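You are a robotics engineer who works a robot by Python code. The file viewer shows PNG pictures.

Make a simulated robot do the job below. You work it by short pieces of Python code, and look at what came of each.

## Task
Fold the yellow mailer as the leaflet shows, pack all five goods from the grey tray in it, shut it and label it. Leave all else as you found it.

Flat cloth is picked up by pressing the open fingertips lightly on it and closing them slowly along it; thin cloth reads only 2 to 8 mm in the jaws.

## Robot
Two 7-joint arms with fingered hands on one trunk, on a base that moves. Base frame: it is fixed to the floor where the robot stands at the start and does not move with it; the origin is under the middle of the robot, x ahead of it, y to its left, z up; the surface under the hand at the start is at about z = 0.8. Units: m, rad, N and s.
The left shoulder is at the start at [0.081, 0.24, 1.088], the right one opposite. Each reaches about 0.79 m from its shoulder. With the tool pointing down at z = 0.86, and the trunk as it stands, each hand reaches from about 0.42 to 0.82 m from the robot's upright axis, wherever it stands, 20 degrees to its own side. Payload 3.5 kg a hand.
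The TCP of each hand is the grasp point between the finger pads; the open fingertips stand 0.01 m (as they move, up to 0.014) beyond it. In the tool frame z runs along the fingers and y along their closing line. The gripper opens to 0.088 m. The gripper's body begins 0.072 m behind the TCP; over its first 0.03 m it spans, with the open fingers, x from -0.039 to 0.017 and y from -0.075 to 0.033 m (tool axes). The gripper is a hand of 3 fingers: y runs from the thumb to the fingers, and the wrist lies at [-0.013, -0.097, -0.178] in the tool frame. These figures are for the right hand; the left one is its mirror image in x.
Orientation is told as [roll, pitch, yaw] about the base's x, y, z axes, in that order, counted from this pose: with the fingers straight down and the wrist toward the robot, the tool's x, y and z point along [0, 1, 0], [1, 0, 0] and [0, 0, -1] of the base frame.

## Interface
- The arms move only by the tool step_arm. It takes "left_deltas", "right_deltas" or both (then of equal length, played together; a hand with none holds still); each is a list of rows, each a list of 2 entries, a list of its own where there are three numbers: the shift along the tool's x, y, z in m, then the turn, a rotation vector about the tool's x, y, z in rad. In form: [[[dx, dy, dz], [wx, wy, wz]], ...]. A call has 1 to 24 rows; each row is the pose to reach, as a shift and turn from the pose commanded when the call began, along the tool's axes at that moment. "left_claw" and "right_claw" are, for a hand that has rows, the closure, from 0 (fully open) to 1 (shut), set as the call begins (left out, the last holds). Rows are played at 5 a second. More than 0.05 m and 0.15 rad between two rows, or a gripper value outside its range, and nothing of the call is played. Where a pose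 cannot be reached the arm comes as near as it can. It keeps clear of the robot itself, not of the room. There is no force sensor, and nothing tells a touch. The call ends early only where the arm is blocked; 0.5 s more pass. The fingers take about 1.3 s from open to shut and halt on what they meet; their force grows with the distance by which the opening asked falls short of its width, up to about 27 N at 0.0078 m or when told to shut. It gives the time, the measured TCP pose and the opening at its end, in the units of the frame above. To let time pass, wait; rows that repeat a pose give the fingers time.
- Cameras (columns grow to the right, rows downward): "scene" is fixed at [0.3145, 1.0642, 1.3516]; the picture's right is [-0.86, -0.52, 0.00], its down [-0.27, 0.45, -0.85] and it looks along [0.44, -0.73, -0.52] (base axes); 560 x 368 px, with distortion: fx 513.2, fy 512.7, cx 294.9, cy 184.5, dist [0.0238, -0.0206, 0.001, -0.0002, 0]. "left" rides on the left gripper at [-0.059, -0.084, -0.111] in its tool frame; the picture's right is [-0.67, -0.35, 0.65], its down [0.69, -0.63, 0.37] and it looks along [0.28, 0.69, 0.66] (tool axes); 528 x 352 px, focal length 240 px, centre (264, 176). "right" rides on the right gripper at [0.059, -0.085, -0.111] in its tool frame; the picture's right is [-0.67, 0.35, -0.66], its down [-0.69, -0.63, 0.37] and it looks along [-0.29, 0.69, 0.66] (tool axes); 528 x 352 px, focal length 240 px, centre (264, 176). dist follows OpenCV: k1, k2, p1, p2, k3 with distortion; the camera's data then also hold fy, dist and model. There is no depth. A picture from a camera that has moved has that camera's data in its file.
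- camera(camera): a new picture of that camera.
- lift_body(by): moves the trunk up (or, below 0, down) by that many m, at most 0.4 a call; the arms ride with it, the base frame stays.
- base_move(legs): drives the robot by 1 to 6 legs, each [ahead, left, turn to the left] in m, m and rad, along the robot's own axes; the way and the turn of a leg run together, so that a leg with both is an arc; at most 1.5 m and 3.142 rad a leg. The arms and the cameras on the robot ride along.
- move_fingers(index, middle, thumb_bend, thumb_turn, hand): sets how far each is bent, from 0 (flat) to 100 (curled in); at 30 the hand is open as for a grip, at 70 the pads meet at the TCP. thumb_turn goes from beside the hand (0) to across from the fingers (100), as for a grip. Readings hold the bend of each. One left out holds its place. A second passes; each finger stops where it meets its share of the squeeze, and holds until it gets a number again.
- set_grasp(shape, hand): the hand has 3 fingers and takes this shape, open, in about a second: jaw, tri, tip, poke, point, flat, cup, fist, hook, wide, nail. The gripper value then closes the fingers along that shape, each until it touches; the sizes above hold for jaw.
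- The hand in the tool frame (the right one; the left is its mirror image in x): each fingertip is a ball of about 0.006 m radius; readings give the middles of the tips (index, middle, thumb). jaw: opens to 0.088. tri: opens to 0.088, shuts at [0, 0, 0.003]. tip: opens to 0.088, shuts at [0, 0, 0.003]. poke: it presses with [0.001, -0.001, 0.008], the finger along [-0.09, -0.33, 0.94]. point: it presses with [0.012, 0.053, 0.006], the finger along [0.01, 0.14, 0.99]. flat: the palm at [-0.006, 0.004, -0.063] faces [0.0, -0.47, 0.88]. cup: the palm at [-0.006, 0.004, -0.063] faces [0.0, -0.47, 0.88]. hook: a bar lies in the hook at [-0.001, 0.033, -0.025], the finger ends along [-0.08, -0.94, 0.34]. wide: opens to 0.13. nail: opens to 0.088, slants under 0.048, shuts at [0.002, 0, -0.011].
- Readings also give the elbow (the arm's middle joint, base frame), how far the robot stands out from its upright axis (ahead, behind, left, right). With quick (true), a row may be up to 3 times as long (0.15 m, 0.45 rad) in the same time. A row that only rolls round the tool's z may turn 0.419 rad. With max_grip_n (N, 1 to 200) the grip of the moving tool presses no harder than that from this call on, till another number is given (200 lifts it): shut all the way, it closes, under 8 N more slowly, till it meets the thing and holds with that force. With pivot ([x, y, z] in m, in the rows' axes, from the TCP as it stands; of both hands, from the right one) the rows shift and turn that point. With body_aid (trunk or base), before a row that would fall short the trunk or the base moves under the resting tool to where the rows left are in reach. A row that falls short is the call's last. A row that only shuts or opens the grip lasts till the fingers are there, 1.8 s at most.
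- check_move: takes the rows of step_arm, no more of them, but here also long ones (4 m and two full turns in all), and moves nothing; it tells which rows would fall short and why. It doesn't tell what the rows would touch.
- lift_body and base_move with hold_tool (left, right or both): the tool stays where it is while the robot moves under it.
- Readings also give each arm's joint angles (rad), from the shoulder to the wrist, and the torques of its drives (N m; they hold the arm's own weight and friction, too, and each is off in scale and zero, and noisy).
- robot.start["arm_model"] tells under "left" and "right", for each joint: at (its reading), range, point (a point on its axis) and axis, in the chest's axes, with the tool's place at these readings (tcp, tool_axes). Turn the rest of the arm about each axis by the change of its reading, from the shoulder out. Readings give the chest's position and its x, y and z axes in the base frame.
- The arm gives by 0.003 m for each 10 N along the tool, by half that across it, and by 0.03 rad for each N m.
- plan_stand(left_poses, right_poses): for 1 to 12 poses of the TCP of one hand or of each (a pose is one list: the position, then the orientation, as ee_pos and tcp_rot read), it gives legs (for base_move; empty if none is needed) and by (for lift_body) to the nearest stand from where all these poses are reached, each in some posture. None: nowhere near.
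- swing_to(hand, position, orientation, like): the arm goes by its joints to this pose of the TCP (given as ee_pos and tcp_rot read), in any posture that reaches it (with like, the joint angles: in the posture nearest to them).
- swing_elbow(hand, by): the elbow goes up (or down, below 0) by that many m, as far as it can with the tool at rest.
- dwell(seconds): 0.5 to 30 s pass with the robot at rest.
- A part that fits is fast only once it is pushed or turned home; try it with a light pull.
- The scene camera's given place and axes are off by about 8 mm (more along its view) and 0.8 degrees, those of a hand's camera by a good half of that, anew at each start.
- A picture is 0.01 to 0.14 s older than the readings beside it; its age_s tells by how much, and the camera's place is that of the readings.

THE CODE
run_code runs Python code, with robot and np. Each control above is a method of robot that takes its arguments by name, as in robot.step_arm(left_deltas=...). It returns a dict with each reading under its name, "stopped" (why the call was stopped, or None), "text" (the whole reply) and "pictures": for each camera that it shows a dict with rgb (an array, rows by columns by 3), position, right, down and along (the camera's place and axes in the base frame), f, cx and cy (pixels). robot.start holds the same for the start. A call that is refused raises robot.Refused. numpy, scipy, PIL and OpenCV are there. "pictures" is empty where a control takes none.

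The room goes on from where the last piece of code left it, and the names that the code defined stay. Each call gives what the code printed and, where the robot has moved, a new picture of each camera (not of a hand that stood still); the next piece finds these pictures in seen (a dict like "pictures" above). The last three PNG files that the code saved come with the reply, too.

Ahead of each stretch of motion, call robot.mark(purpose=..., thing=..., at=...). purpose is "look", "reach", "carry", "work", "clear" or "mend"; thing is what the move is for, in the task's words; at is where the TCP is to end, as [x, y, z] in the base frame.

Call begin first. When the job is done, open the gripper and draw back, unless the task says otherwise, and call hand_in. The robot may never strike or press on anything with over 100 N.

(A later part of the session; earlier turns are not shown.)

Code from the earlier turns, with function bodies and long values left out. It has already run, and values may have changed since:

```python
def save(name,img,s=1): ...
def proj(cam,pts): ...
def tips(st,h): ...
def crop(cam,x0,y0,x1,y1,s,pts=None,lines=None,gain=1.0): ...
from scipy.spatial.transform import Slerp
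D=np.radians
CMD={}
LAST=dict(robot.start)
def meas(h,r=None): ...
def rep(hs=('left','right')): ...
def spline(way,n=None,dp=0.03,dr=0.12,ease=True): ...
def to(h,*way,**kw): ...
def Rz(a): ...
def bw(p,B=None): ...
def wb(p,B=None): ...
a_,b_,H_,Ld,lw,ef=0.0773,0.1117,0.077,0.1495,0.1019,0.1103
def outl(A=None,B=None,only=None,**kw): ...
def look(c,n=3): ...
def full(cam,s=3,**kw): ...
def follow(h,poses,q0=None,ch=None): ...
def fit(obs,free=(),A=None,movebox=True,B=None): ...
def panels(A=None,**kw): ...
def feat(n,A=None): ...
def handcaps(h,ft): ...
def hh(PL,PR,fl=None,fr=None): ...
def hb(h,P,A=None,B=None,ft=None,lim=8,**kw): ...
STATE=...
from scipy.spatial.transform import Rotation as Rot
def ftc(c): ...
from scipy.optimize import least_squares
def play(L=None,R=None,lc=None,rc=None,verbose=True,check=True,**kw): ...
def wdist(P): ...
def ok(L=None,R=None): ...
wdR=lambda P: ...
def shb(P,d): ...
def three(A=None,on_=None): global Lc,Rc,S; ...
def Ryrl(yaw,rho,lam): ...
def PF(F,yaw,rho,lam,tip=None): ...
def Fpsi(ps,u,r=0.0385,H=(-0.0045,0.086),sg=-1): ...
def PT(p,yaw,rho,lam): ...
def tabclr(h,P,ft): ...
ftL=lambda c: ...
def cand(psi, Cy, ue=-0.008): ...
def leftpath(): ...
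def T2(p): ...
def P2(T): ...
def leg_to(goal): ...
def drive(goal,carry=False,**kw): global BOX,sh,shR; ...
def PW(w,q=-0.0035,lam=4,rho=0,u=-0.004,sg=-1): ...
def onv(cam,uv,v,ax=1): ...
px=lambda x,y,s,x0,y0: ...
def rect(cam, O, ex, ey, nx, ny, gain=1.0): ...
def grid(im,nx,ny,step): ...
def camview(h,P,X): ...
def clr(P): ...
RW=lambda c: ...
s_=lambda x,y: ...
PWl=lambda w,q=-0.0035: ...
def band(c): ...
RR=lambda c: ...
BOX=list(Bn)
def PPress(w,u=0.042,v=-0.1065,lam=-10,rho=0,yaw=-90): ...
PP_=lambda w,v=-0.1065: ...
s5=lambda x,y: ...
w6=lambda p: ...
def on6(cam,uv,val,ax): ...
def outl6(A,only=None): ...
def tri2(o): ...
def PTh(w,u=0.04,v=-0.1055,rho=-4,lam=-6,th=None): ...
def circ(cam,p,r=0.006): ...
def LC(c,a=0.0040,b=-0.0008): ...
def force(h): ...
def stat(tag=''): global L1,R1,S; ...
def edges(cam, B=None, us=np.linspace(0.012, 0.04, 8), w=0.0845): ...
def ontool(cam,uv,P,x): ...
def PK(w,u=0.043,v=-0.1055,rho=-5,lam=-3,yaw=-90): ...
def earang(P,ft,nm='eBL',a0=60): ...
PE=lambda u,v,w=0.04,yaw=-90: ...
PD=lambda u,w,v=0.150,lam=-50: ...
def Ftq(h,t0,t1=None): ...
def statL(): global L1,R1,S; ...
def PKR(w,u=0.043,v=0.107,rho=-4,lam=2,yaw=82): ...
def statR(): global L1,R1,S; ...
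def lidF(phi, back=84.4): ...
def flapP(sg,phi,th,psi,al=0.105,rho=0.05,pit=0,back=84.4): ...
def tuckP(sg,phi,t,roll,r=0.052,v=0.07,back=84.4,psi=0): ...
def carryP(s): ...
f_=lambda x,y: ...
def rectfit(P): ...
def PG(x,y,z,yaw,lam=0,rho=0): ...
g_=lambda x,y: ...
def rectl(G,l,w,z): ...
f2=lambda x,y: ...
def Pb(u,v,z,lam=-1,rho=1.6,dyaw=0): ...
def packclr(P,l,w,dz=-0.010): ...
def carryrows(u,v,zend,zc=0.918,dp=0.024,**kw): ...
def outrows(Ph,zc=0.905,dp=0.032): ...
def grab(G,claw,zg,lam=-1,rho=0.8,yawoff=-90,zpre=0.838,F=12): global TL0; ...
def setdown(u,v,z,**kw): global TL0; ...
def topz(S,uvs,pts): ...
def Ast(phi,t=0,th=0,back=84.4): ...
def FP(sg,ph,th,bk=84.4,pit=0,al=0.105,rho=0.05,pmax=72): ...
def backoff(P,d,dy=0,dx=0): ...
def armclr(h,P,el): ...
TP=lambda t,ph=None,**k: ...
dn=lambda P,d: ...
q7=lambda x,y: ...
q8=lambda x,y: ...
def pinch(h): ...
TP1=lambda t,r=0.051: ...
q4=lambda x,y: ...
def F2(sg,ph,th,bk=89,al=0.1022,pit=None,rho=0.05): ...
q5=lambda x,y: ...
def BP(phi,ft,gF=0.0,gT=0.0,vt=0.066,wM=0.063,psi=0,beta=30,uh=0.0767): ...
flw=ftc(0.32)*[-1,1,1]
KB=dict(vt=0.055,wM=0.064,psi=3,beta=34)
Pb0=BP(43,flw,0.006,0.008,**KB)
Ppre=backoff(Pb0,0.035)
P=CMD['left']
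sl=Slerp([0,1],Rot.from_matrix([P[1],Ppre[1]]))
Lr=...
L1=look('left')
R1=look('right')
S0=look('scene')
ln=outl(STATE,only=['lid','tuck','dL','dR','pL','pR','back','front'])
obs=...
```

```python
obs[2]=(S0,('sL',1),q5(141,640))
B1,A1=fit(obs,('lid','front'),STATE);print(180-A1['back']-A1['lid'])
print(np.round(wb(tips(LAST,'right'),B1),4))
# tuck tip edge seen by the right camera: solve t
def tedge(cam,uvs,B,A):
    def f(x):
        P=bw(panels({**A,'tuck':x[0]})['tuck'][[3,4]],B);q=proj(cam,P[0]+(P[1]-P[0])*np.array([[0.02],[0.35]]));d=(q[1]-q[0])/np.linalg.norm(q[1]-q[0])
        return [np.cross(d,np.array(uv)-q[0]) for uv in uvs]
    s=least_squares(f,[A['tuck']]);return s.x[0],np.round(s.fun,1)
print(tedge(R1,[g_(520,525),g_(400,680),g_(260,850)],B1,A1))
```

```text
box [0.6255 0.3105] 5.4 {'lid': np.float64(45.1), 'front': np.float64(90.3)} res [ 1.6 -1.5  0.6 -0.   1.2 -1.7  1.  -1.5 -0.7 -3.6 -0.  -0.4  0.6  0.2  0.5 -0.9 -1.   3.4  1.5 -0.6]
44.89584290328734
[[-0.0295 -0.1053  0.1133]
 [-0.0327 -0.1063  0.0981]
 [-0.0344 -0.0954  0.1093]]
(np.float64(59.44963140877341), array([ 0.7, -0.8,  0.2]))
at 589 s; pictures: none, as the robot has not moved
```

```python
BOX[:]=B1;STATE.update(Ast(44,57,90,90));STATE['front']=88.5
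def TQ(phi,t,ft,r=0.042,pit=35,psi=60,v=0.03,gap=0.0,roll=0,uh=0.0767):
    ft=np.array(ft);O,e,n=lidF(phi,90);O=O+[uh-0.0767,0,0];d=np.cos(D(t))*e+np.sin(D(t))*n;m=np.sin(D(t))*e-np.cos(D(t))*n
    z=np.array([np.sin(D(psi)),np.cos(D(psi)),0]);y=np.array([np.cos(D(psi)),-np.sin(D(psi)),0]);R=np.stack([np.cross(y,z),y,z],1)
    R=Rot.from_rotvec([0,D(pit),0]).as_matrix()@R@Rz(D(roll))
    q=ft@R.T;p=O+Ld*e+d*(r-(q[:2]@d).mean())+m*(0.0071+gap-(q@m).min())+np.array([0,v-q[:2,1].mean(),0])
    return (bw(p),Rz(BOX[2])@R)
frr=ftc(0.6)
tq=[(44,57),(43,70),(41,82),(38,93),(34,102),(30,107),(27,108),(24,107),(22,106)]
for psi in (45,60):
  for pit in (25,40):
    Ps=[TQ(p,t,frr,pit=pit,psi=psi) for p,t in tq]
    P=CMD['right'];pre=[(bw((-0.08,-0.098,0.11)),P[1]),(bw((-0.125,-0.07,0.16)),P[1]),TQ(44,57,frr,pit=pit,psi=psi,gap=0.02)]
    print(psi,pit,ok(R=pre+Ps),round(wdR(Ps[-1]),3));o=follow('right',pre+Ps);print('   ',np.round(o[3][0],2),np.round(o[-1][0],2))
    for i in (0,4,6,8): print('    ',tq[i],hb('right',Ps[i],Ast(*tq[i],90,90),ft=frr,lim=7))
```

```text
45 25 OK 0.35
    [ 0.3  -0.18 -0.62  2.21  0.01 -1.61  2.39] [ 0.09 -0.13 -0.63  2.05 -0.19 -1.18  2.3 ]
     (44, 57) {'tuck:mid1': 3, 'tuck:mid2': -2, 'tuck:mid3': -1}
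     (34, 102) {'tuck:ix2': 6, 'tuck:ix3': 1, 'tuck:mid2': -1, 'tuck:mid3': 0}
     (27, 108) {'tuck:ix2': 5, 'tuck:ix3': 1, 'tuck:mid2': 3, 'tuck:mid3': 4}
     (22, 106) {'front:mid1': 7, 'front:mid2': 1, 'front:mid3': 2, 'tuck:ix2': 5, 'tuck:ix3': 1, 'tuck:mid2': 4, 'tuck:mid3': 5}
45 40 right hand would fall short: row 3 (row 3: the arm would meet the robot's body; short by 0.07 m and 0.367 rad; another posture of the arm reaches the last pose; with body 0.346
    [ 0.46 -0.28 -0.49  2.17  0.35 -2.1   2.56] [ 0.25 -0.19 -0.56  2.07  0.15 -1.68  2.43]
     (44, 57) {'tuck:mid1': 5, 'tuck:mid2': -2, 'tuck:mid3': -1}
     (34, 102) {'tuck:ix2': 5, 'tuck:ix3': 1, 'tuck:mid2': 3, 'tuck:mid3': 4}
     (27, 108) {'tuck:ix2': 5, 'tuck:ix3': 1, 'tuck:mid2': 7}
     (22, 106) {'front:mid2': 2, 'front:mid3': 3, 'tuck:ix2': 4, 'tuck:ix3': 1}
60 25 right hand would fall short: row 3 (row 3: the arm would meet the robot's body; short by 0.04 m and 0.105 rad; another posture of the arm reaches the last pose; with body 0.38
    [ 0.32 -0.29 -0.73  2.07 -0.31 -1.74  2.57] [ 0.11 -0.25 -0.73  1.92 -0.55 -1.35  2.57]
     (44, 57) {'tuck:mid2': 0, 'tuck:mid3': 1}
     (34, 102) {'tuck:ix3': 1, 'tuck:mid2': 3, 'tuck:mid3': 1}
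     (27, 108) {'tuck:ix3': 1, 'tuck:mid2': 6, 'tuck:mid3': 4}
     (22, 106) {'front:mid2': 3, 'front:mid3': 3, 'tuck:ix3': 1, 'tuck:mid2': 7, 'tuck:mid3': 5}
60 40 right hand would fall short: row 3, 4, 5 (row 3: the arm would meet the robot's body; short by 0.076 m and 0.314 rad; another posture of the arm reaches the last pose; wi 0.377
    [ 0.48 -0.39 -0.59  2.03  0.03 -2.18  2.65] [ 0.27 -0.3  -0.66  1.94 -0.16 -1.81  2.59]
     (44, 57) {'tuck:mid2': 1, 'tuck:mid3': 1}
     (34, 102) {'tuck:ix3': 1, 'tuck:mid2': 7, 'tuck:mid3': 5}
     (27, 108) {'tuck:ix2': 7, 'tuck:ix3': 1}
     (22, 106) {'front:mid2': 5, 'front:mid3': 5, 'tuck:ix2': 7, 'tuck:ix3': 1}
at 589 s; pictures: scene
```

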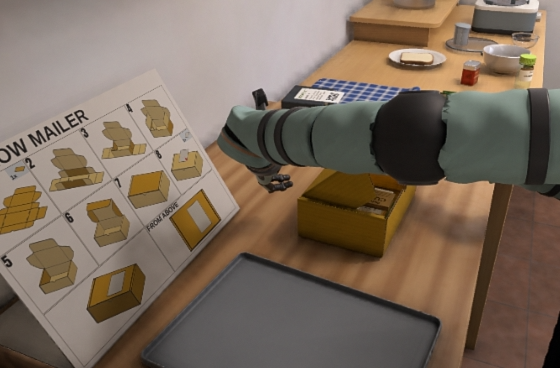

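```python
def TQ(phi,t,ft,r=0.042,pit=35,psi=60,v=0.03,gap=0.0,roll=0,uh=0.0767):
    ft=np.array(ft);O,e,n=lidF(phi,90);O=O+[uh-0.0767,0,0];d=np.cos(D(t))*e+np.sin(D(t))*n;m=np.sin(D(t))*e-np.cos(D(t))*n
    z=np.array([np.sin(D(psi)),np.cos(D(psi)),0]);y=np.array([np.cos(D(psi)),-np.sin(D(psi)),0]);R=np.stack([np.cross(y,z),y,z],1)
    R=Rot.from_rotvec([0,D(pit),0]).as_matrix()@R@Rz(D(roll))
    pts,rad,nm=handcaps('right',ft);k=pts[:,2]>-0.025;q=pts[k]@R.T;c=(ft@R.T).mean(0)
    p=O+Ld*e+d*(r-c@d)+m*(0.0011+gap-(q@m-rad[k]).min())+np.array([0,v-c[1],0])
    return (bw(p),Rz(BOX[2])@R)
frc=ftc(1.0)
for psi,p0,p1,roll in ((45,35,25,-20),(50,40,25,-35),(55,50,35,-50),(40,40,25,-35),(60,60,40,-65)):
    Ps=[TQ(p,t,frc,pit=p0+(p1-p0)*min(1,i/5),psi=psi,roll=roll) for i,(p,t) in enumerate(tq)]
    P=CMD['right'];Pp=TQ(44,57,frc,pit=p0,psi=psi,roll=roll,gap=0.015);sl=Slerp([0,1],Rot.from_matrix([P[1],Pp[1]]))
    pre=[(bw((-0.078,-0.105,0.11)),P[1]),(bw((-0.125,-0.07,0.16)),sl(0.5).as_matrix()),Pp]
    print(psi,p0,p1,roll,ok(R=pre+Ps)[:90],round(wdR(Ps[-1]),3));o=follow('right',pre+Ps);print('   ',np.round(o[3][0],2),np.round(o[3][3],2),np.round(o[-1][0],2),np.round(o[-1][3],2))
    for i in (0,4,8): print('    ',tq[i],hb('right',Ps[i],Ast(*tq[i],90,90),ft=frc,lim=6))
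```

```text
45 35 25 -20 OK 0.364
    [ 0.37 -0.07 -0.57  2.19  0.1  -1.56  2.18] [0.22 0.11 0.87] [ 0.07 -0.03 -0.61  1.99 -0.39 -0.81  2.08] [0.13 0.09 0.85]
     (44, 57) {'tuck:mid1': 6, 'tuck:mid2': 1, 'tuck:mid3': 2}
     (34, 102) {'tuck:mid1': 5, 'tuck:mid2': 1, 'tuck:mid3': 2}
     (22, 106) {'front:mid2': 4, 'front:mid3': 3, 'tuck:mid1': 4, 'tuck:mid2': 1, 'tuck:mid3': 2}
50 40 25 -35 OK 0.377
    [ 0.38 -0.02 -0.62  2.18  0.02 -1.51  2.03] [0.22 0.1  0.87] [ 0.06 -0.02 -0.64  1.93 -0.72 -0.65  2.07] [0.12 0.09 0.85]
     (44, 57) {'tuck:mid2': 2, 'tuck:mid3': 1}
     (34, 102) {'tuck:mid2': 1, 'tuck:mid3': 2}
     (22, 106) {'front:mid3': 5, 'tuck:mid1': 5, 'tuck:mid2': 1, 'tuck:mid3': 2}
55 50 35 -50 OK 0.368
    [ 0.46  0.01 -0.62  2.18  0.13 -1.64  1.89] [0.25 0.09 0.88] [ 0.16  0.08 -0.71  1.97 -0.59 -0.85  1.94] [0.15 0.06 0.85]
     (44, 57) {'tuck:mid2': 4, 'tuck:mid3': 1}
     (34, 102) {'tuck:mid2': 1, 'tuck:mid3': 2}
     (22, 106) {'tuck:mid1': 5, 'tuck:mid2': 1, 'tuck:mid3': 2}
40 40 25 -35 OK 0.373
    [ 0.36  0.04 -0.54  2.2   0.21 -1.36  1.94] [0.22 0.07 0.87] [ 0.07  0.05 -0.58  1.95 -0.41 -0.48  1.83] [0.13 0.07 0.85]
     (44, 57) {'tuck:mid2': 1, 'tuck:mid3': 1}
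     (34, 102) {'tuck:mid1': 3, 'tuck:mid2': 1, 'tuck:mid3': 2}
     (22, 106) {'front:mid3': 5, 'tuck:mid1': 1, 'tuck:mid2': 1, 'tuck:mid3': 2}
60 60 40 -65 OK 0.365
    [ 0.55  0.04 -0.59  2.17  0.31 -1.76  1.74] [0.27 0.08 0.89] [ 0.24  0.18 -0.78  1.99 -0.54 -0.92  1.83] [0.18 0.03 0.86]
     (44, 57) {'tuck:mid2': 5, 'tuck:mid3': 1, 'tuck:th3': 5}
     (34, 102) {'tuck:mid2': 1, 'tuck:mid3': 2}
     (22, 106) {'tuck:mid1': 5, 'tuck:mid2': 1, 'tuck:mid3': 2}
at 589 s; pictures: scene
```

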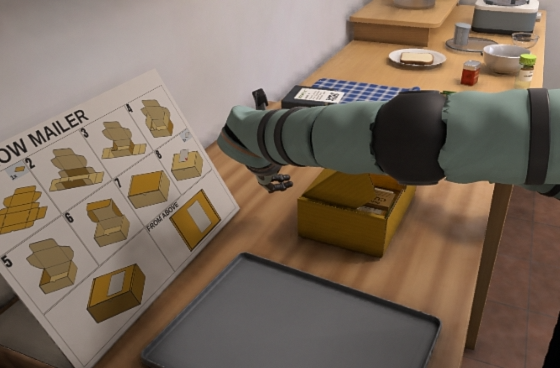

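```python
flw=np.array(LAST['left_fingertips'])
KQ=dict(psi=60,roll=-40);pitq=lambda t:42-20*np.clip((t-57)/45,0,1)
Ps=[TQ(p,t,frc,pit=pitq(t),**KQ) for p,t in tq];Pp=TQ(44,57,frc,pit=42,gap=0.015,**KQ)
P=CMD['right'];sl=Slerp([0,1],Rot.from_matrix([P[1],Pp[1]]))
R1_=[P,P,P]+to('right',(bw((-0.072,-0.106,0.11)),P[1]),(bw((-0.092,-0.108,0.118)),sl(0.08).as_matrix()),n=4)
R2_=spline([R1_[-1],(bw((-0.125,-0.08,0.155)),sl(0.4).as_matrix()),(bw((-0.118,-0.02,0.198)),sl(0.8).as_matrix()),Pp],dp=0.028,dr=0.12)
print(ok(R=R1_[3:]+R2_+Ps))
print([hb('right',a,STATE,ft=ftc(0.62),lim=7) for a in R1_[2:]]);print([hb('right',a,STATE,ft=ftc(0.62+0.38*min(1,i/3)),lim=12) for i,a in enumerate(R2_)])
cL=CMD['left'][0]-meas('left')[0];print(cL)
PbL=BP(45,flw,0.004,0.005,**KB);PbL=(PbL[0]+cL*0.7,PbL[1]);Lr=to('left',PbL,n=4)
print([hb('left',a,Ast(45,57,90,90),lim=7) for a in Lr],ok(Lr,R1_))
```

```text
OK
[{}, {}, {}, {}, {}]
[{}, {}, {'tuck:ix3': 7}, {}, {}, {}, {}, {}]
[-0.0017  0.0003  0.0004]
[{}, {}, {}, {'back:mid3': 3, 'lid:th3': 4}] OK
at 589 s; pictures: scene
```

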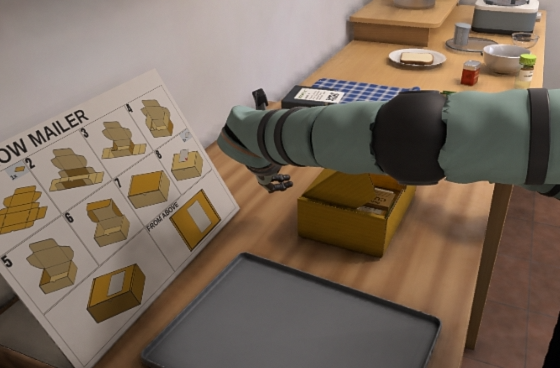

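```python
robot.mark(purpose='reach',thing='mailer: outer face of the tuck',at=list(Pp[0]))
play(Lr,R1_,rc=0.62);TL0=list(LAST['left_joint torques'])
print(np.round(wb(tips(LAST,'left')),4))
L1=look('left');R1=look('right');S0=look('scene');ln=outl(STATE,only=['lid','tuck','dL','dR','pL','pR','back','front'])
save('a.png',full(L1,2.5,gain=1.2,lines=ln));save('b.png',full(R1,2.5,gain=1.5,lines=ln));save('c.png',crop(S0,270,70,470,270,5,lines=ln))
```

```text
left p [0.6933 0.3698 0.895 ] err mm [ 1.6  1.  -2.2] rot [-0.007 -0.002 -0.006] gap 0.0574 bend [43.0, 44.0, 45.0, 99.0] tq [15.21, 4.66, 5.09, -0.62, 0.13, -0.1, -0.02]
  right p [0.5432 0.1955 0.9211] err mm [-0.8  1.1  3.1] rot [ 0.004 -0.001 -0.002] gap 0.0309 bend [55.0, 55.0, 56.0, 100.0] tq [1.47, -2.3, -0.55, 6.87, -0.24, 0.2, -0.11]
[[0.0976 0.0488 0.0692]
 [0.0884 0.0559 0.0621]
 [0.0492 0.05   0.1216]]
at 591 s; pictures: scene, right, left, a.png, b.png, c.png
```

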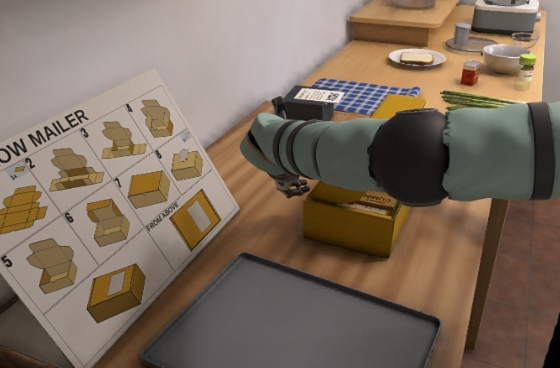

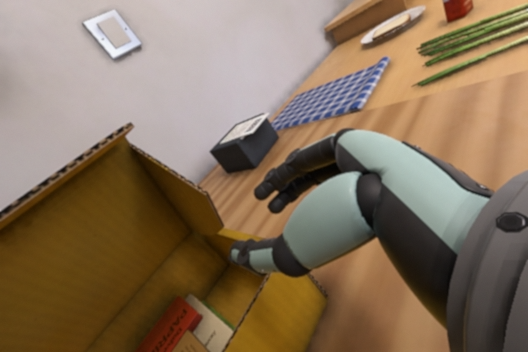

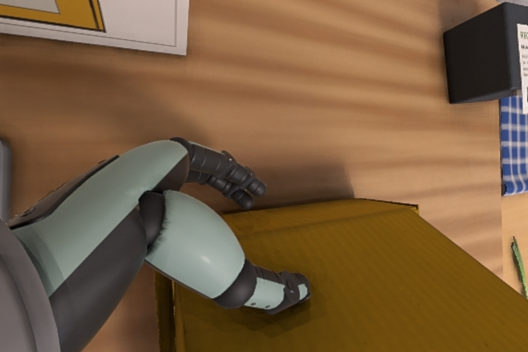

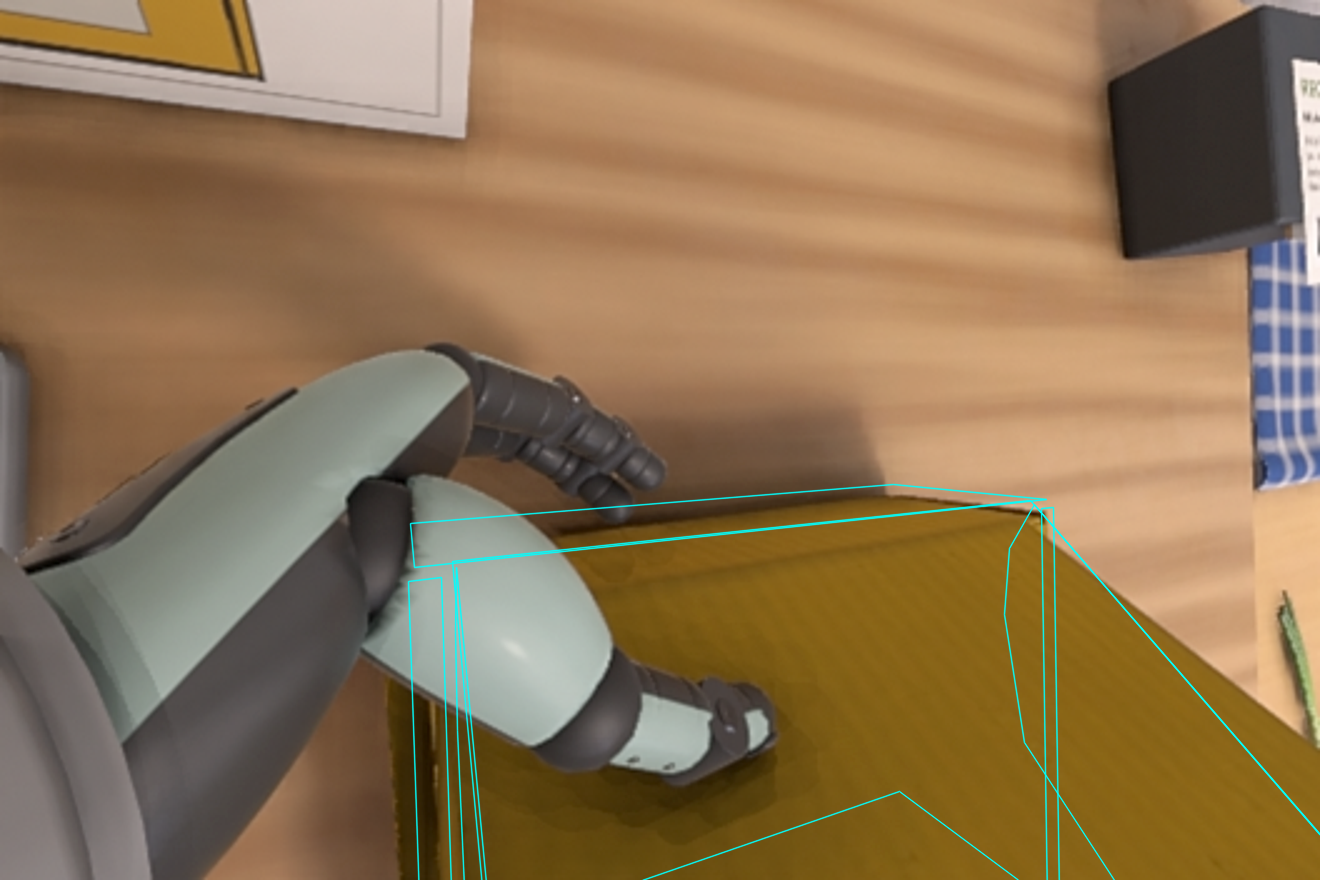

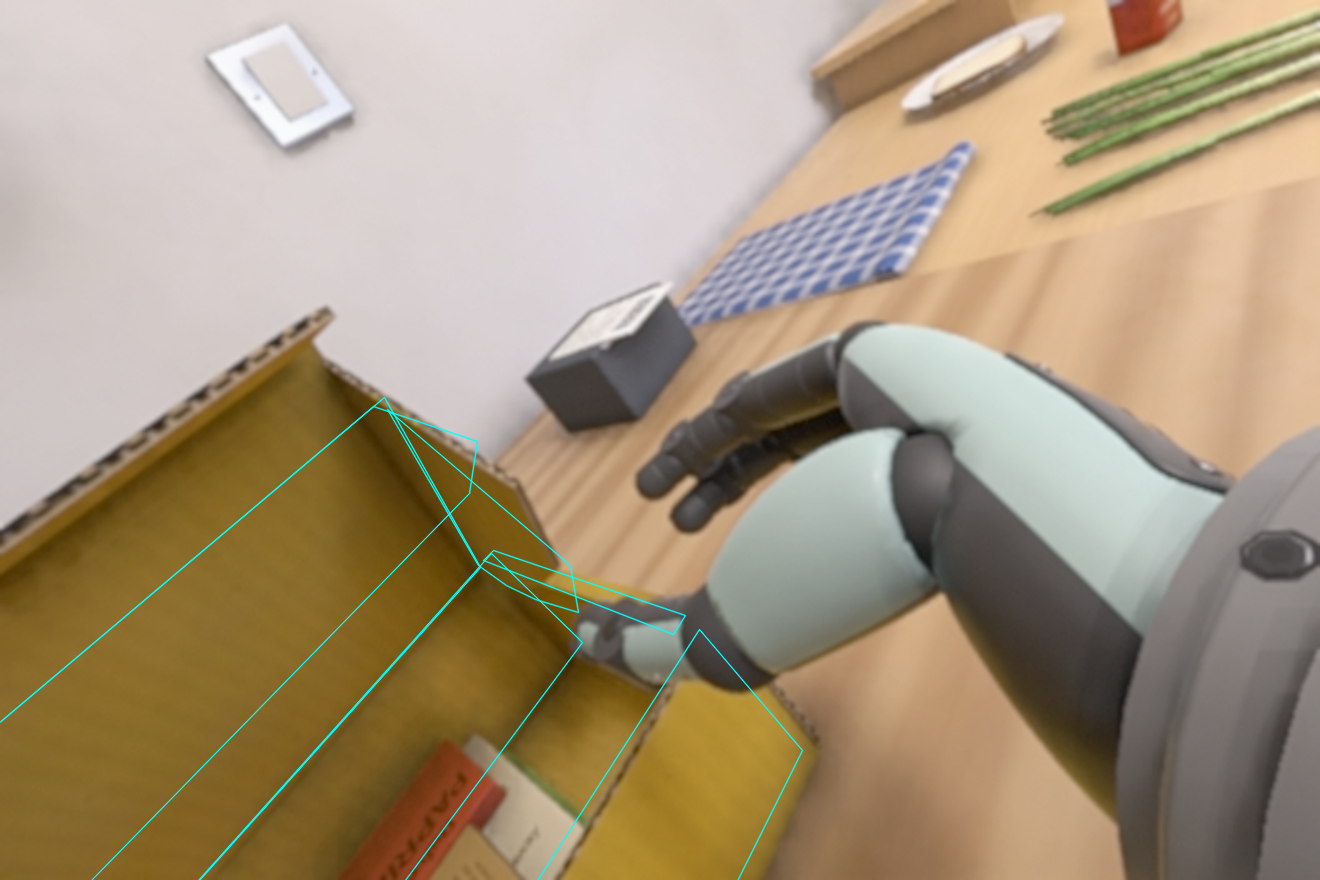

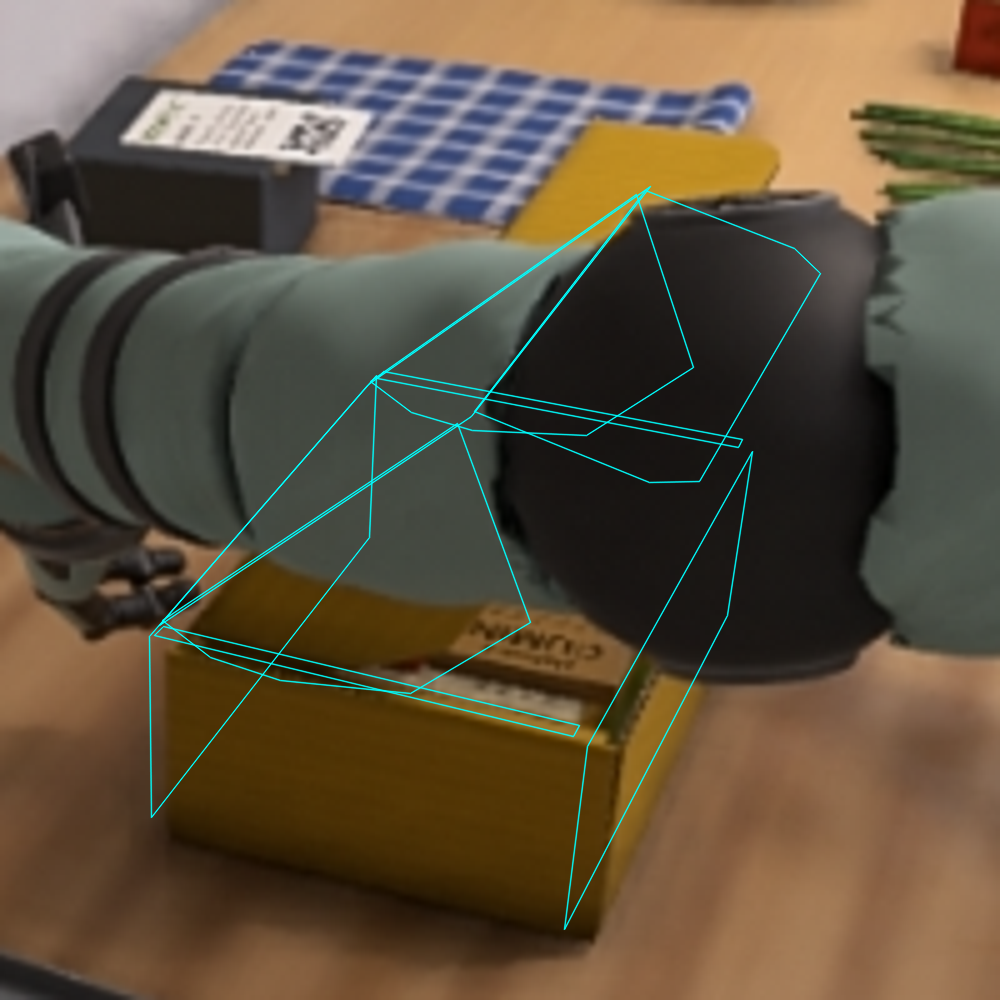

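```python
obs=[(S0,('front',0),q5(592,940)),(S0,('front',3),q5(615,745)),(S0,('sL',1),q5(166,652)),(S0,('sL',0),q5(170,840)),(S0,('lid',2),q5(592,127)),(L1,('lid',1),g_(1027,522)),(L1,('back',2),g_(1041,514)),(L1,('back',1),g_(885,495)),(R1,('lid',2),g_(314,343)),(R1,('front',1),g_(817,742)),(R1,('dR',4),g_(518,484)),(R1,('dR',3),g_(560,565)),(S0,('tuck',3),q5(778,165))]
B1,A1=fit(obs,('lid','front','dR','tuck'),Ast(58,56,85,90));print(180-A1['back']-A1['lid'])
print(np.round(wb(tips(LAST,'left'),B1),4))
ln=outl(A1,B1,only=['lid','tuck','dL','dR','pL','pR','back','front'])
save('a.png',crop(R1,130,120,340,300,6,gain=1.6));save('b.png',full(R1,2.5,gain=1.5,lines=ln));save('c.png',crop(S0,290,170,410,265,9,gain=1.7))
```

```text
box [0.6172 0.3096] 7.3 {'lid': np.float64(33.0), 'front': np.float64(91.5), 'dR': np.float64(85.1), 'tuck': np.float64(57.2)} res [ 1.9 -1.2 -0.1  0.6  2.  -1.9  1.3 -1.9  1.5 -0.9 -0.1 -2.8  0.6 -0.5  1.8 -0.1 -0.2  1.4 -0.4  2.9 -0.5 -0.8 -0.3  0.2  0.9  0.1]
57.0492404244186
[[0.1075 0.0455 0.0692]
 [0.0985 0.0528 0.0621]
 [0.0592 0.0482 0.1216]]
at 591 s; pictures: a.png, b.png, c.png
```

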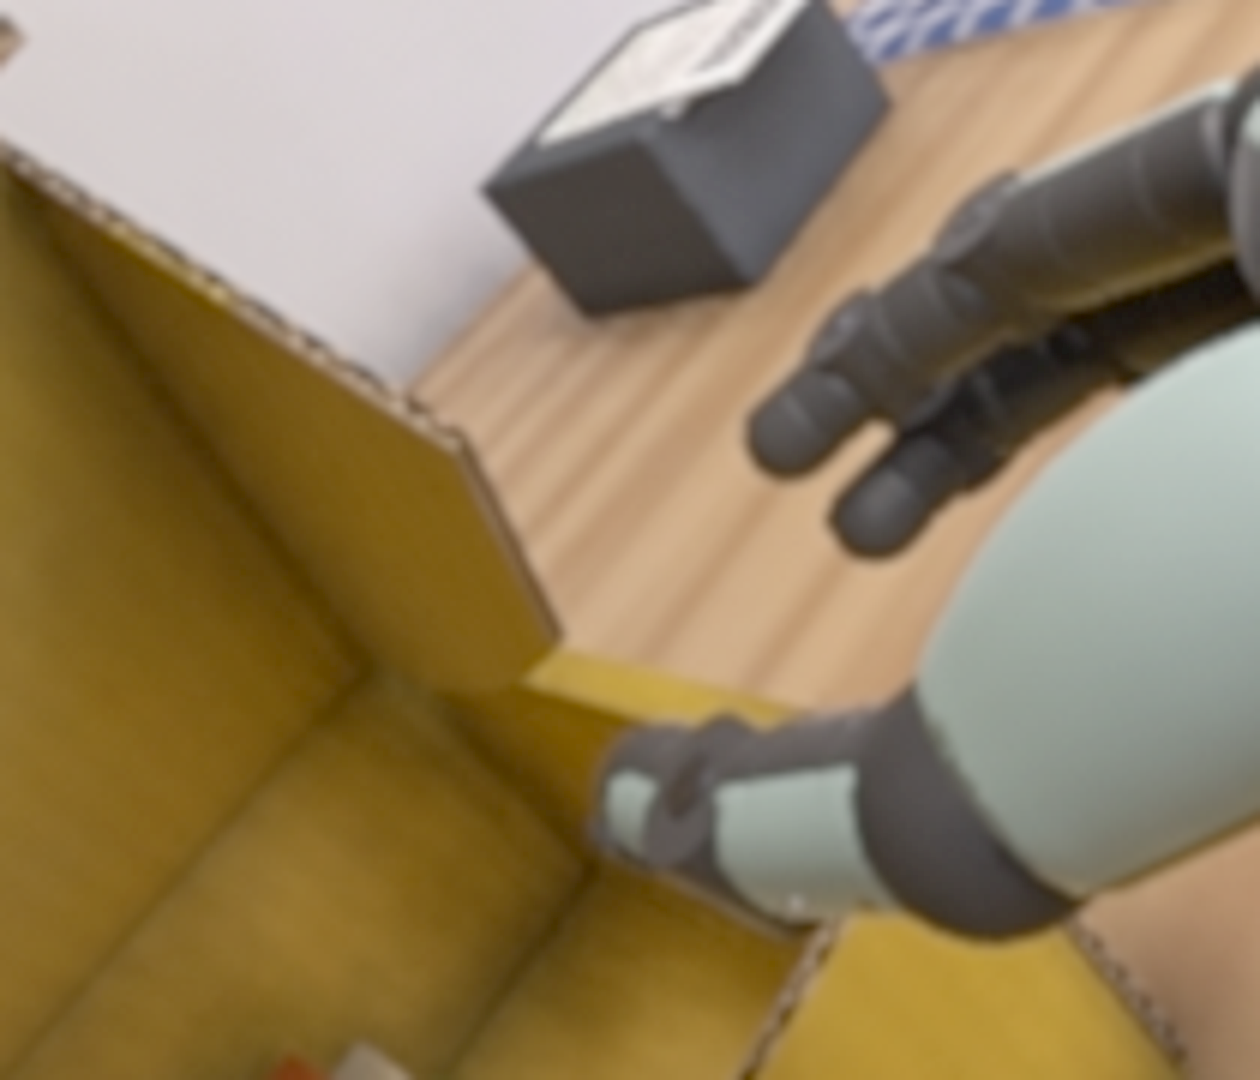

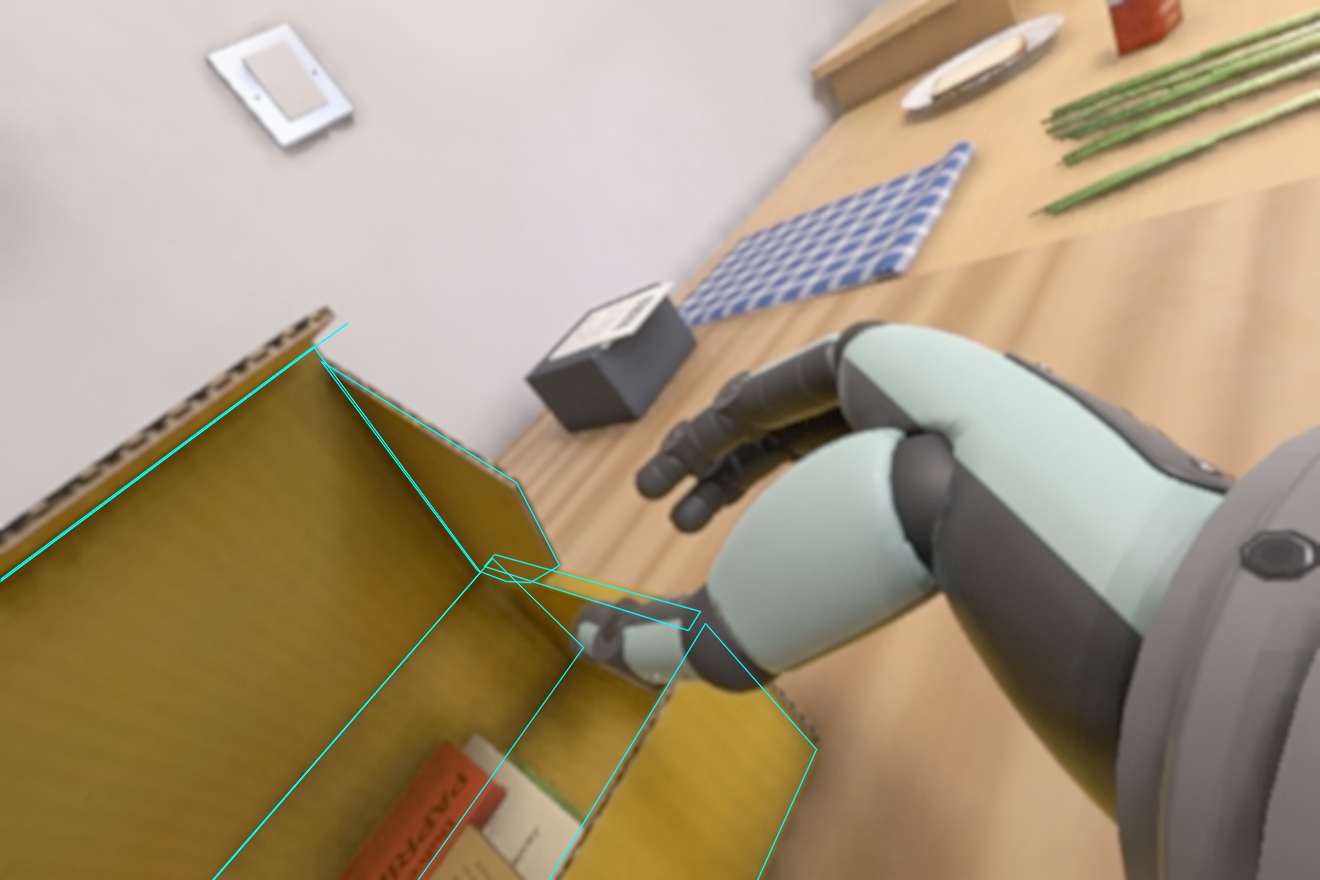

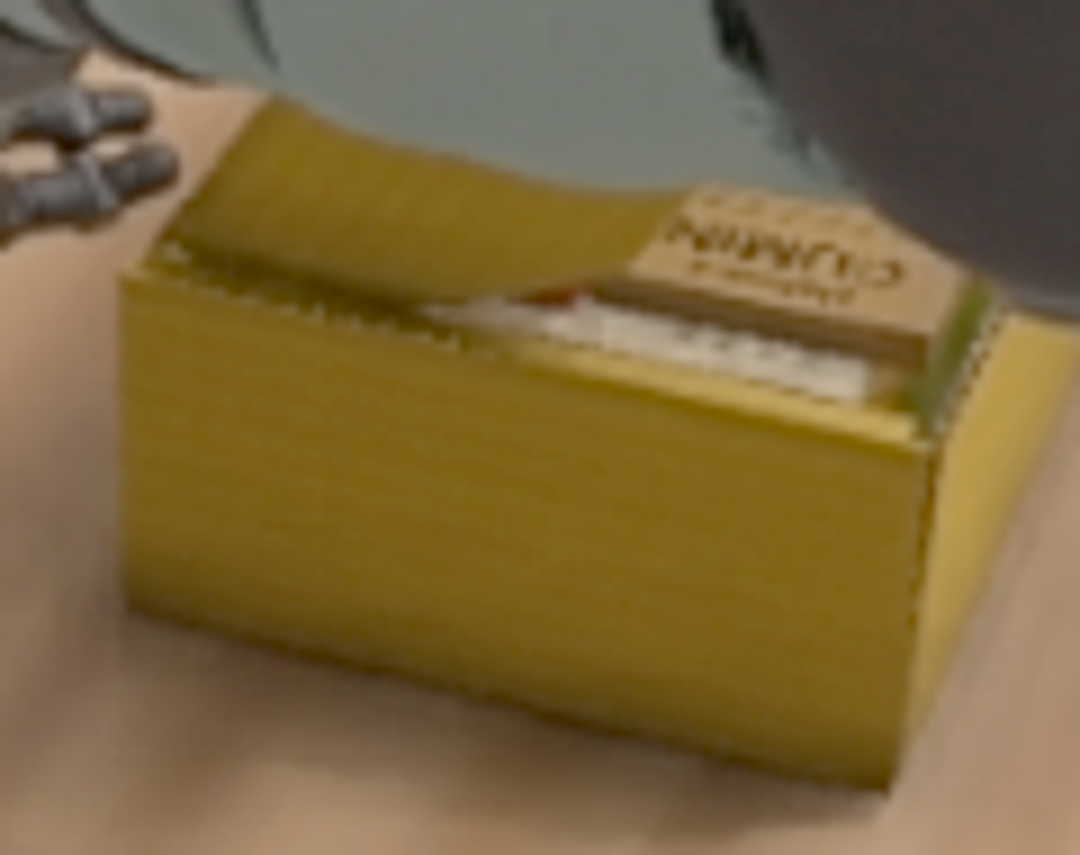

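```python
BOX[:]=B1;STATE.update(Ast(57,56,85,90));STATE['front']=89
pitq=lambda ph,t:42-20*np.clip((t-ph)/70,0,1)
Pp=TQ(57,56,frc,pit=42,gap=0.008,**KQ)
P=CMD['right'];sl=Slerp([0,1],Rot.from_matrix([P[1],Pp[1]]));print(wb(P[0]),wb(Pp[0]))
R2_=to('right',(bw((-0.103,-0.085,0.165)),sl(0.35).as_matrix()),(bw((-0.098,-0.035,0.222)),sl(0.75).as_matrix()),(bw((-0.065,0.012,0.238)),sl(0.95).as_matrix()),Pp,dp=0.028,dr=0.12)
tq=[(57,56),(52,64),(47,73),(43,82),(39,91),(35,100),(31,106),(27,108),(24,107),(22,106)]
Ps=[TQ(p,t,frc,pit=pitq(p,t),**KQ) for p,t in tq]
print(len(R2_),ok(R=R2_+Ps));print([hb('right',a,STATE,ft=ftc(0.62+0.38*min(1,i/3)),lim=12) for i,a in enumerate(R2_)]);print([hh(CMD['left'],a,None,frc)[0] for a in R2_])
print(ok(L=[BP(p,flw,**KB) for p,t in tq]),[round(wdist(BP(p,flw,**KB)),3) for p,t in tq])
```

```text
[-0.0872 -0.105   0.118 ] [-0.0491  0.0303  0.2275]
9 OK
[{}, {}, {}, {'tuck:ix3': 12}, {'tuck:mid2': 12}, {}, {}, {}, {'tuck:mid3': 9}]
[194, 196, 194, 191, 188, 179, 163, 146, 127]
OK [np.float64(0.557), np.float64(0.546), np.float64(0.536), np.float64(0.528), np.float64(0.52), np.float64(0.512), np.float64(0.504), np.float64(0.496), np.float64(0.491), np.float64(0.487)]
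at 591 s; pictures: scene
```

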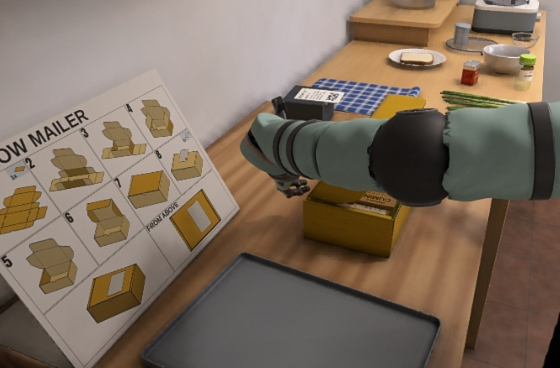

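```python
play(R=R2_,rc=1.0,verbose=False);TR0=list(LAST['right_joint torques']);frc=np.array(LAST['right_fingertips']);cR=CMD['right'][0]-meas('right')[0];print(cR,frc)
robot.mark(purpose='work',thing='mailer: push the tuck in and close the lid',at=list(TQ(22,106,frc,pit=22,**KQ)[0]))
sh_=lambda P,c:(P[0]+c,P[1])
tq=[(56.5,57),(53,63),(49.5,69),(46,76),(43,82),(41,87)]
gF=[0.0135,0.010,0.007,0.004,0.002,0.001];gT=[0.001,0.002,0.003,0.002,0.001,0.0]
cL=np.array([-0.0012,-0.0005,0.001])
Lr=[sh_(BP(p,flw,a,b,**KB),cL) for (p,t),a,b in zip(tq,gF,gT)];Rr=[sh_(TQ(p,t,frc,pit=pitq(p,t),**KQ),cR*0.7) for p,t in tq]
print(np.round(Lr[0][0]-CMD['left'][0],4),np.degrees(Rot.from_matrix(Lr[0][1].T@CMD['left'][1]).magnitude()))
play(Lr,Rr)
print(np.round(wb(tips(LAST,'left')),4),Ftq('left',TL0)[0],Ftq('right',TR0)[0])
L1=look('left');R1=look('right');S0=look('scene');ln=outl(Ast(41,87,87,90),only=['lid','tuck','dL','dR','pL','pR','back','front'])
save('a.png',full(L1,2.5,gain=1.2,lines=ln));save('b.png',full(R1,2.5,gain=1.2,lines=ln));save('c.png',crop(S0,270,70,470,270,5,lines=ln))
```

```text
[ 0.0008 -0.0002 -0.0022] [[ 0.005  -0.0012  0.0019]
 [-0.0093  0.004   0.0025]
 [-0.0017 -0.0013  0.0003]]
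[-0.0015  0.0016  0.0004] 2.27624096354985
  left p [0.6765 0.3679 0.8959] err mm [ 1.  -0.5 -0.3] rot [-0.001 -0.002 -0.001] gap 0.0584 bend [43.0, 44.0, 44.0, 99.0] tq [13.9, 4.09, 6.32, -0.21, 0.19, -0.04, -0.04]
  right p [0.5373 0.3305 0.9586] err mm [-1.6  0.2  2.9] rot [-0.001  0.002  0.001] gap 0.0 bend [71.0, 71.0, 70.0, 100.0] tq [3.82, -0.7, 2.39, 5.58, -0.1, 0.06, -0.15]
[[0.0931 0.0469 0.0725]
 [0.0845 0.054  0.0647]
 [0.0418 0.046  0.1198]] [ 0.2  1.2 -0.2] [1.  2.7 0.1]
at 597 s; pictures: scene, right, left, a.png, b.png, c.png
```

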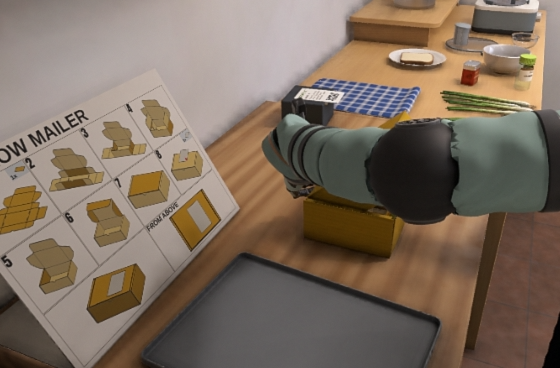

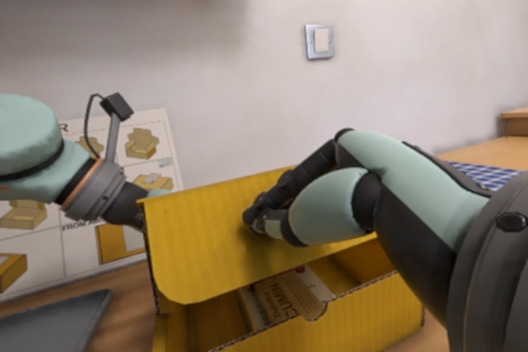

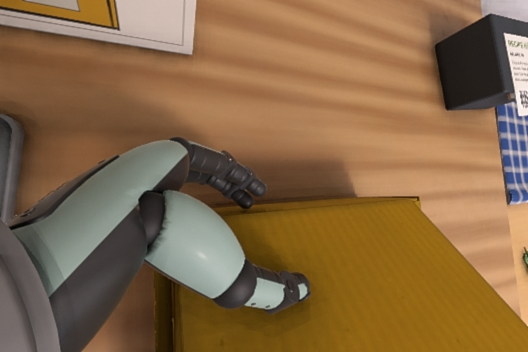

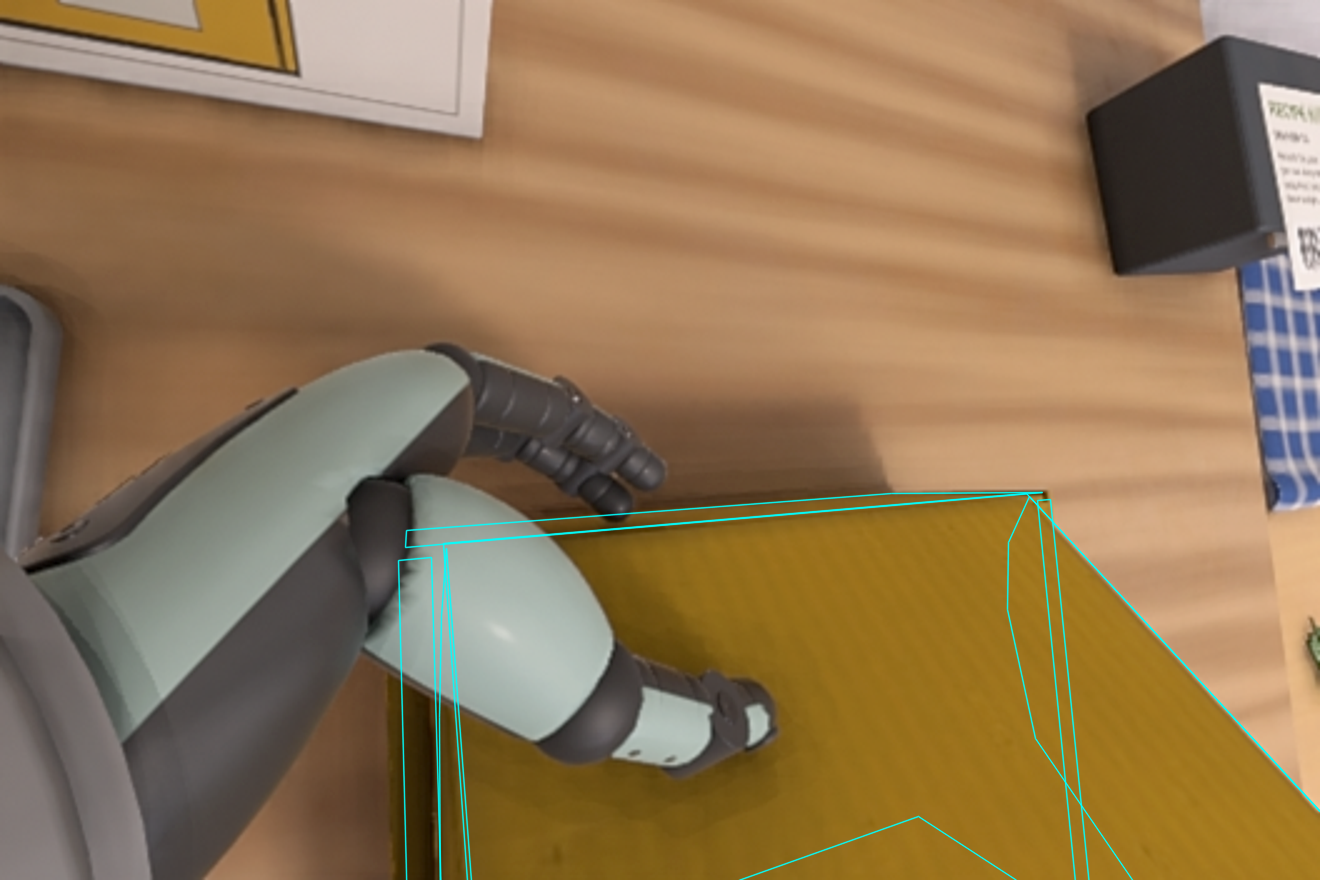

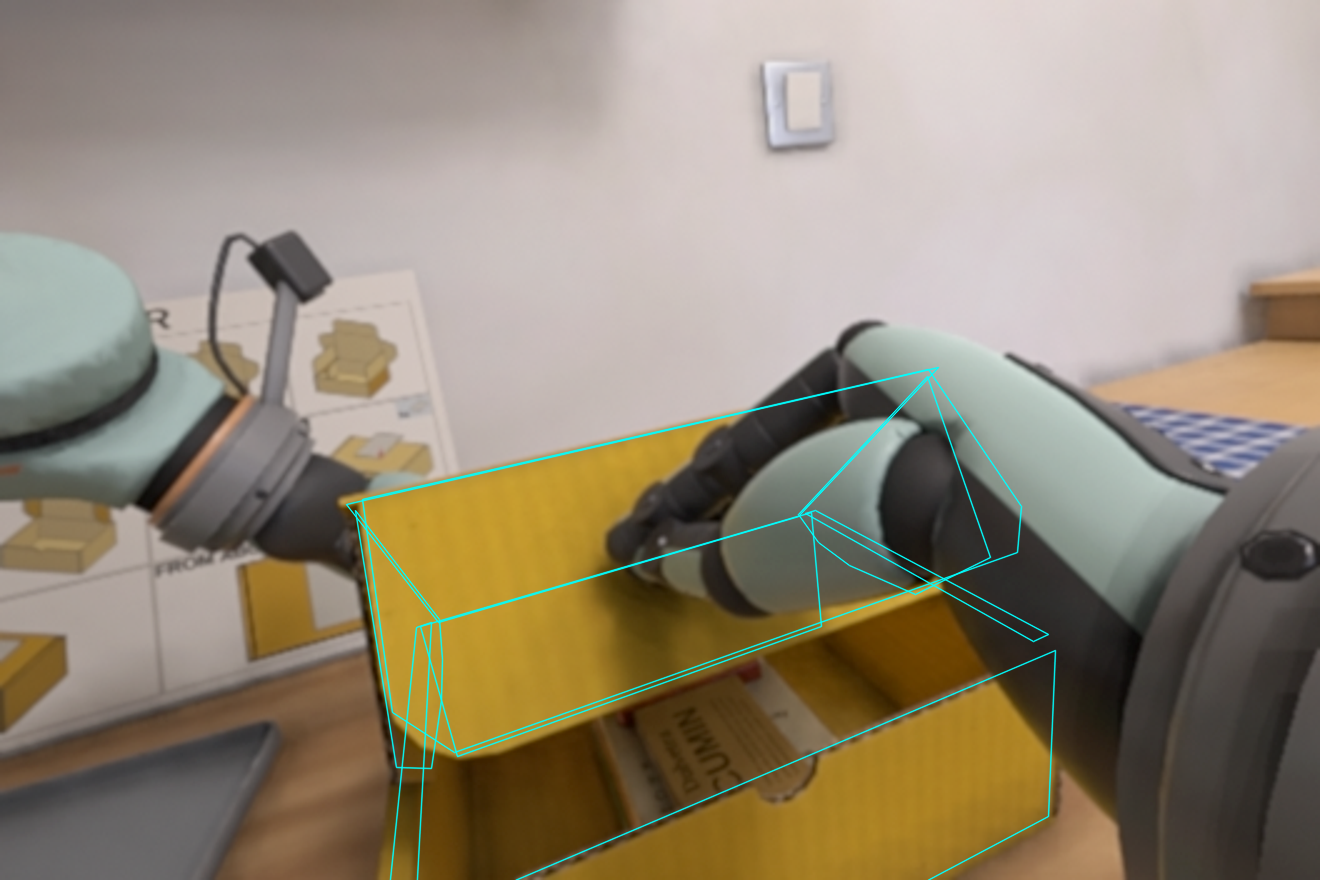

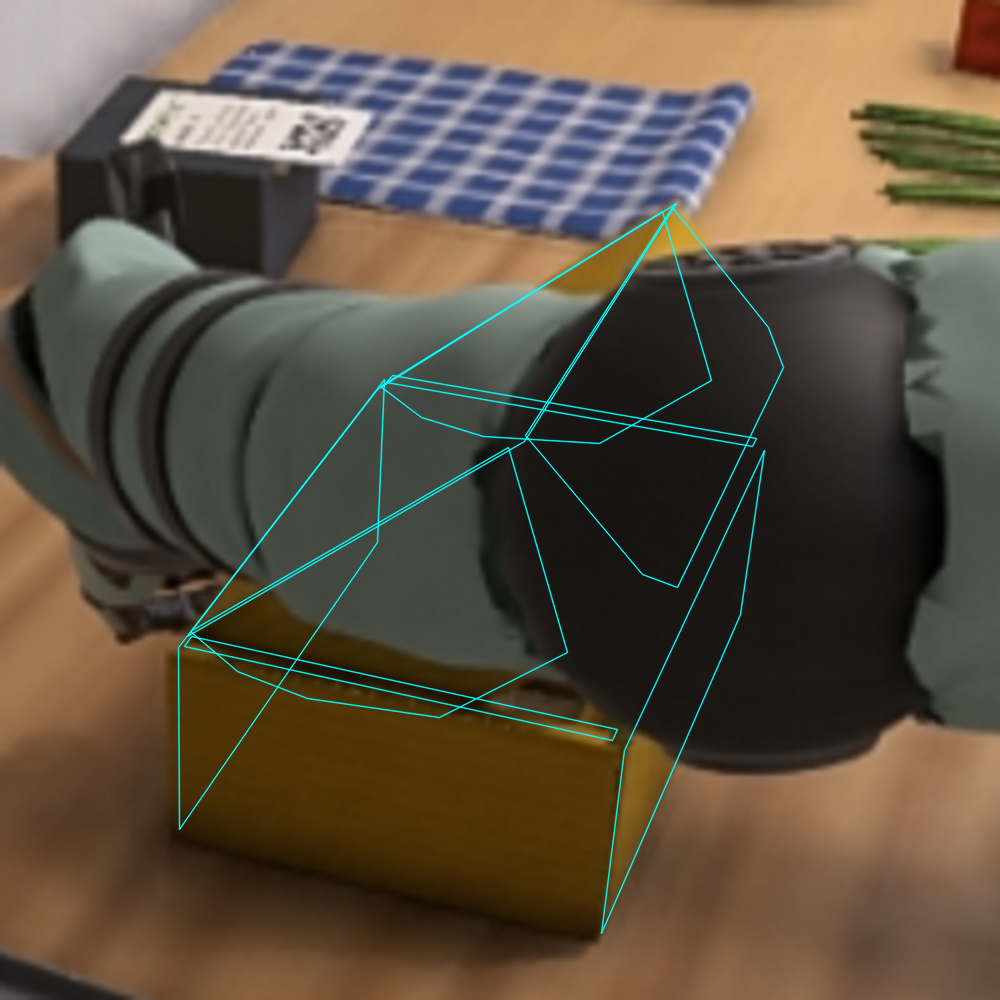

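```python
tq=[(39,93),(36.5,99),(34,104),(31.5,108),(29,110)]
cR=np.array([0.0012,-0.0002,-0.0022])
Lr=[sh_(BP(p,flw,0.0005,0.0,**KB),cL) for (p,t) in tq];Rr=[sh_(TQ(p,t,frc,pit=pitq(p,t),**KQ),cR) for p,t in tq]
play(Lr,Rr)
print(np.round(wb(tips(LAST,'left')),4),np.round(wb(tips(LAST,'right')),4),Ftq('left',TL0)[0],Ftq('right',TR0)[0])
L1=look('left');R1=look('right');S0=look('scene');ln=outl({**Ast(29,110,87,90),'front':90},only=['lid','tuck','pL','pR','front'])
save('a.png',full(L1,2.5,gain=1.2,lines=ln));save('b.png',full(R1,2.5,gain=1.2,lines=ln));save('c.png',crop(S0,270,70,470,270,5,lines=ln))
```

```text
left p [0.6702 0.3677 0.893 ] err mm [-0.1  0.2  0.1] rot [-0.004  0.002 -0.002] gap 0.0587 bend [43.0, 44.0, 44.0, 100.0] tq [13.24, 4.34, 6.37, 0.03, 0.09, 0.06, -0.06]
  right p [0.5381 0.3307 0.9137] err mm [-1.5  0.4  2.2] rot [ 0.002 -0.001  0.   ] gap 0.0 bend [71.0, 71.0, 70.0, 100.0] tq [2.94, -0.56, 2.1, 5.69, 0.05, 0.02, -0.18]
[[0.0901 0.0476 0.0741]
 [0.0829 0.0547 0.065 ]
 [0.0295 0.0478 0.1133]] [[-0.0751  0.0355  0.1167]
 [-0.0722  0.0261  0.1057]
 [-0.0747  0.0299  0.1125]] [ 0.6  1.  -0.2] [3.1 3.7 0.5]
at 602 s; pictures: scene, right, left, a.png, b.png, c.png
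```

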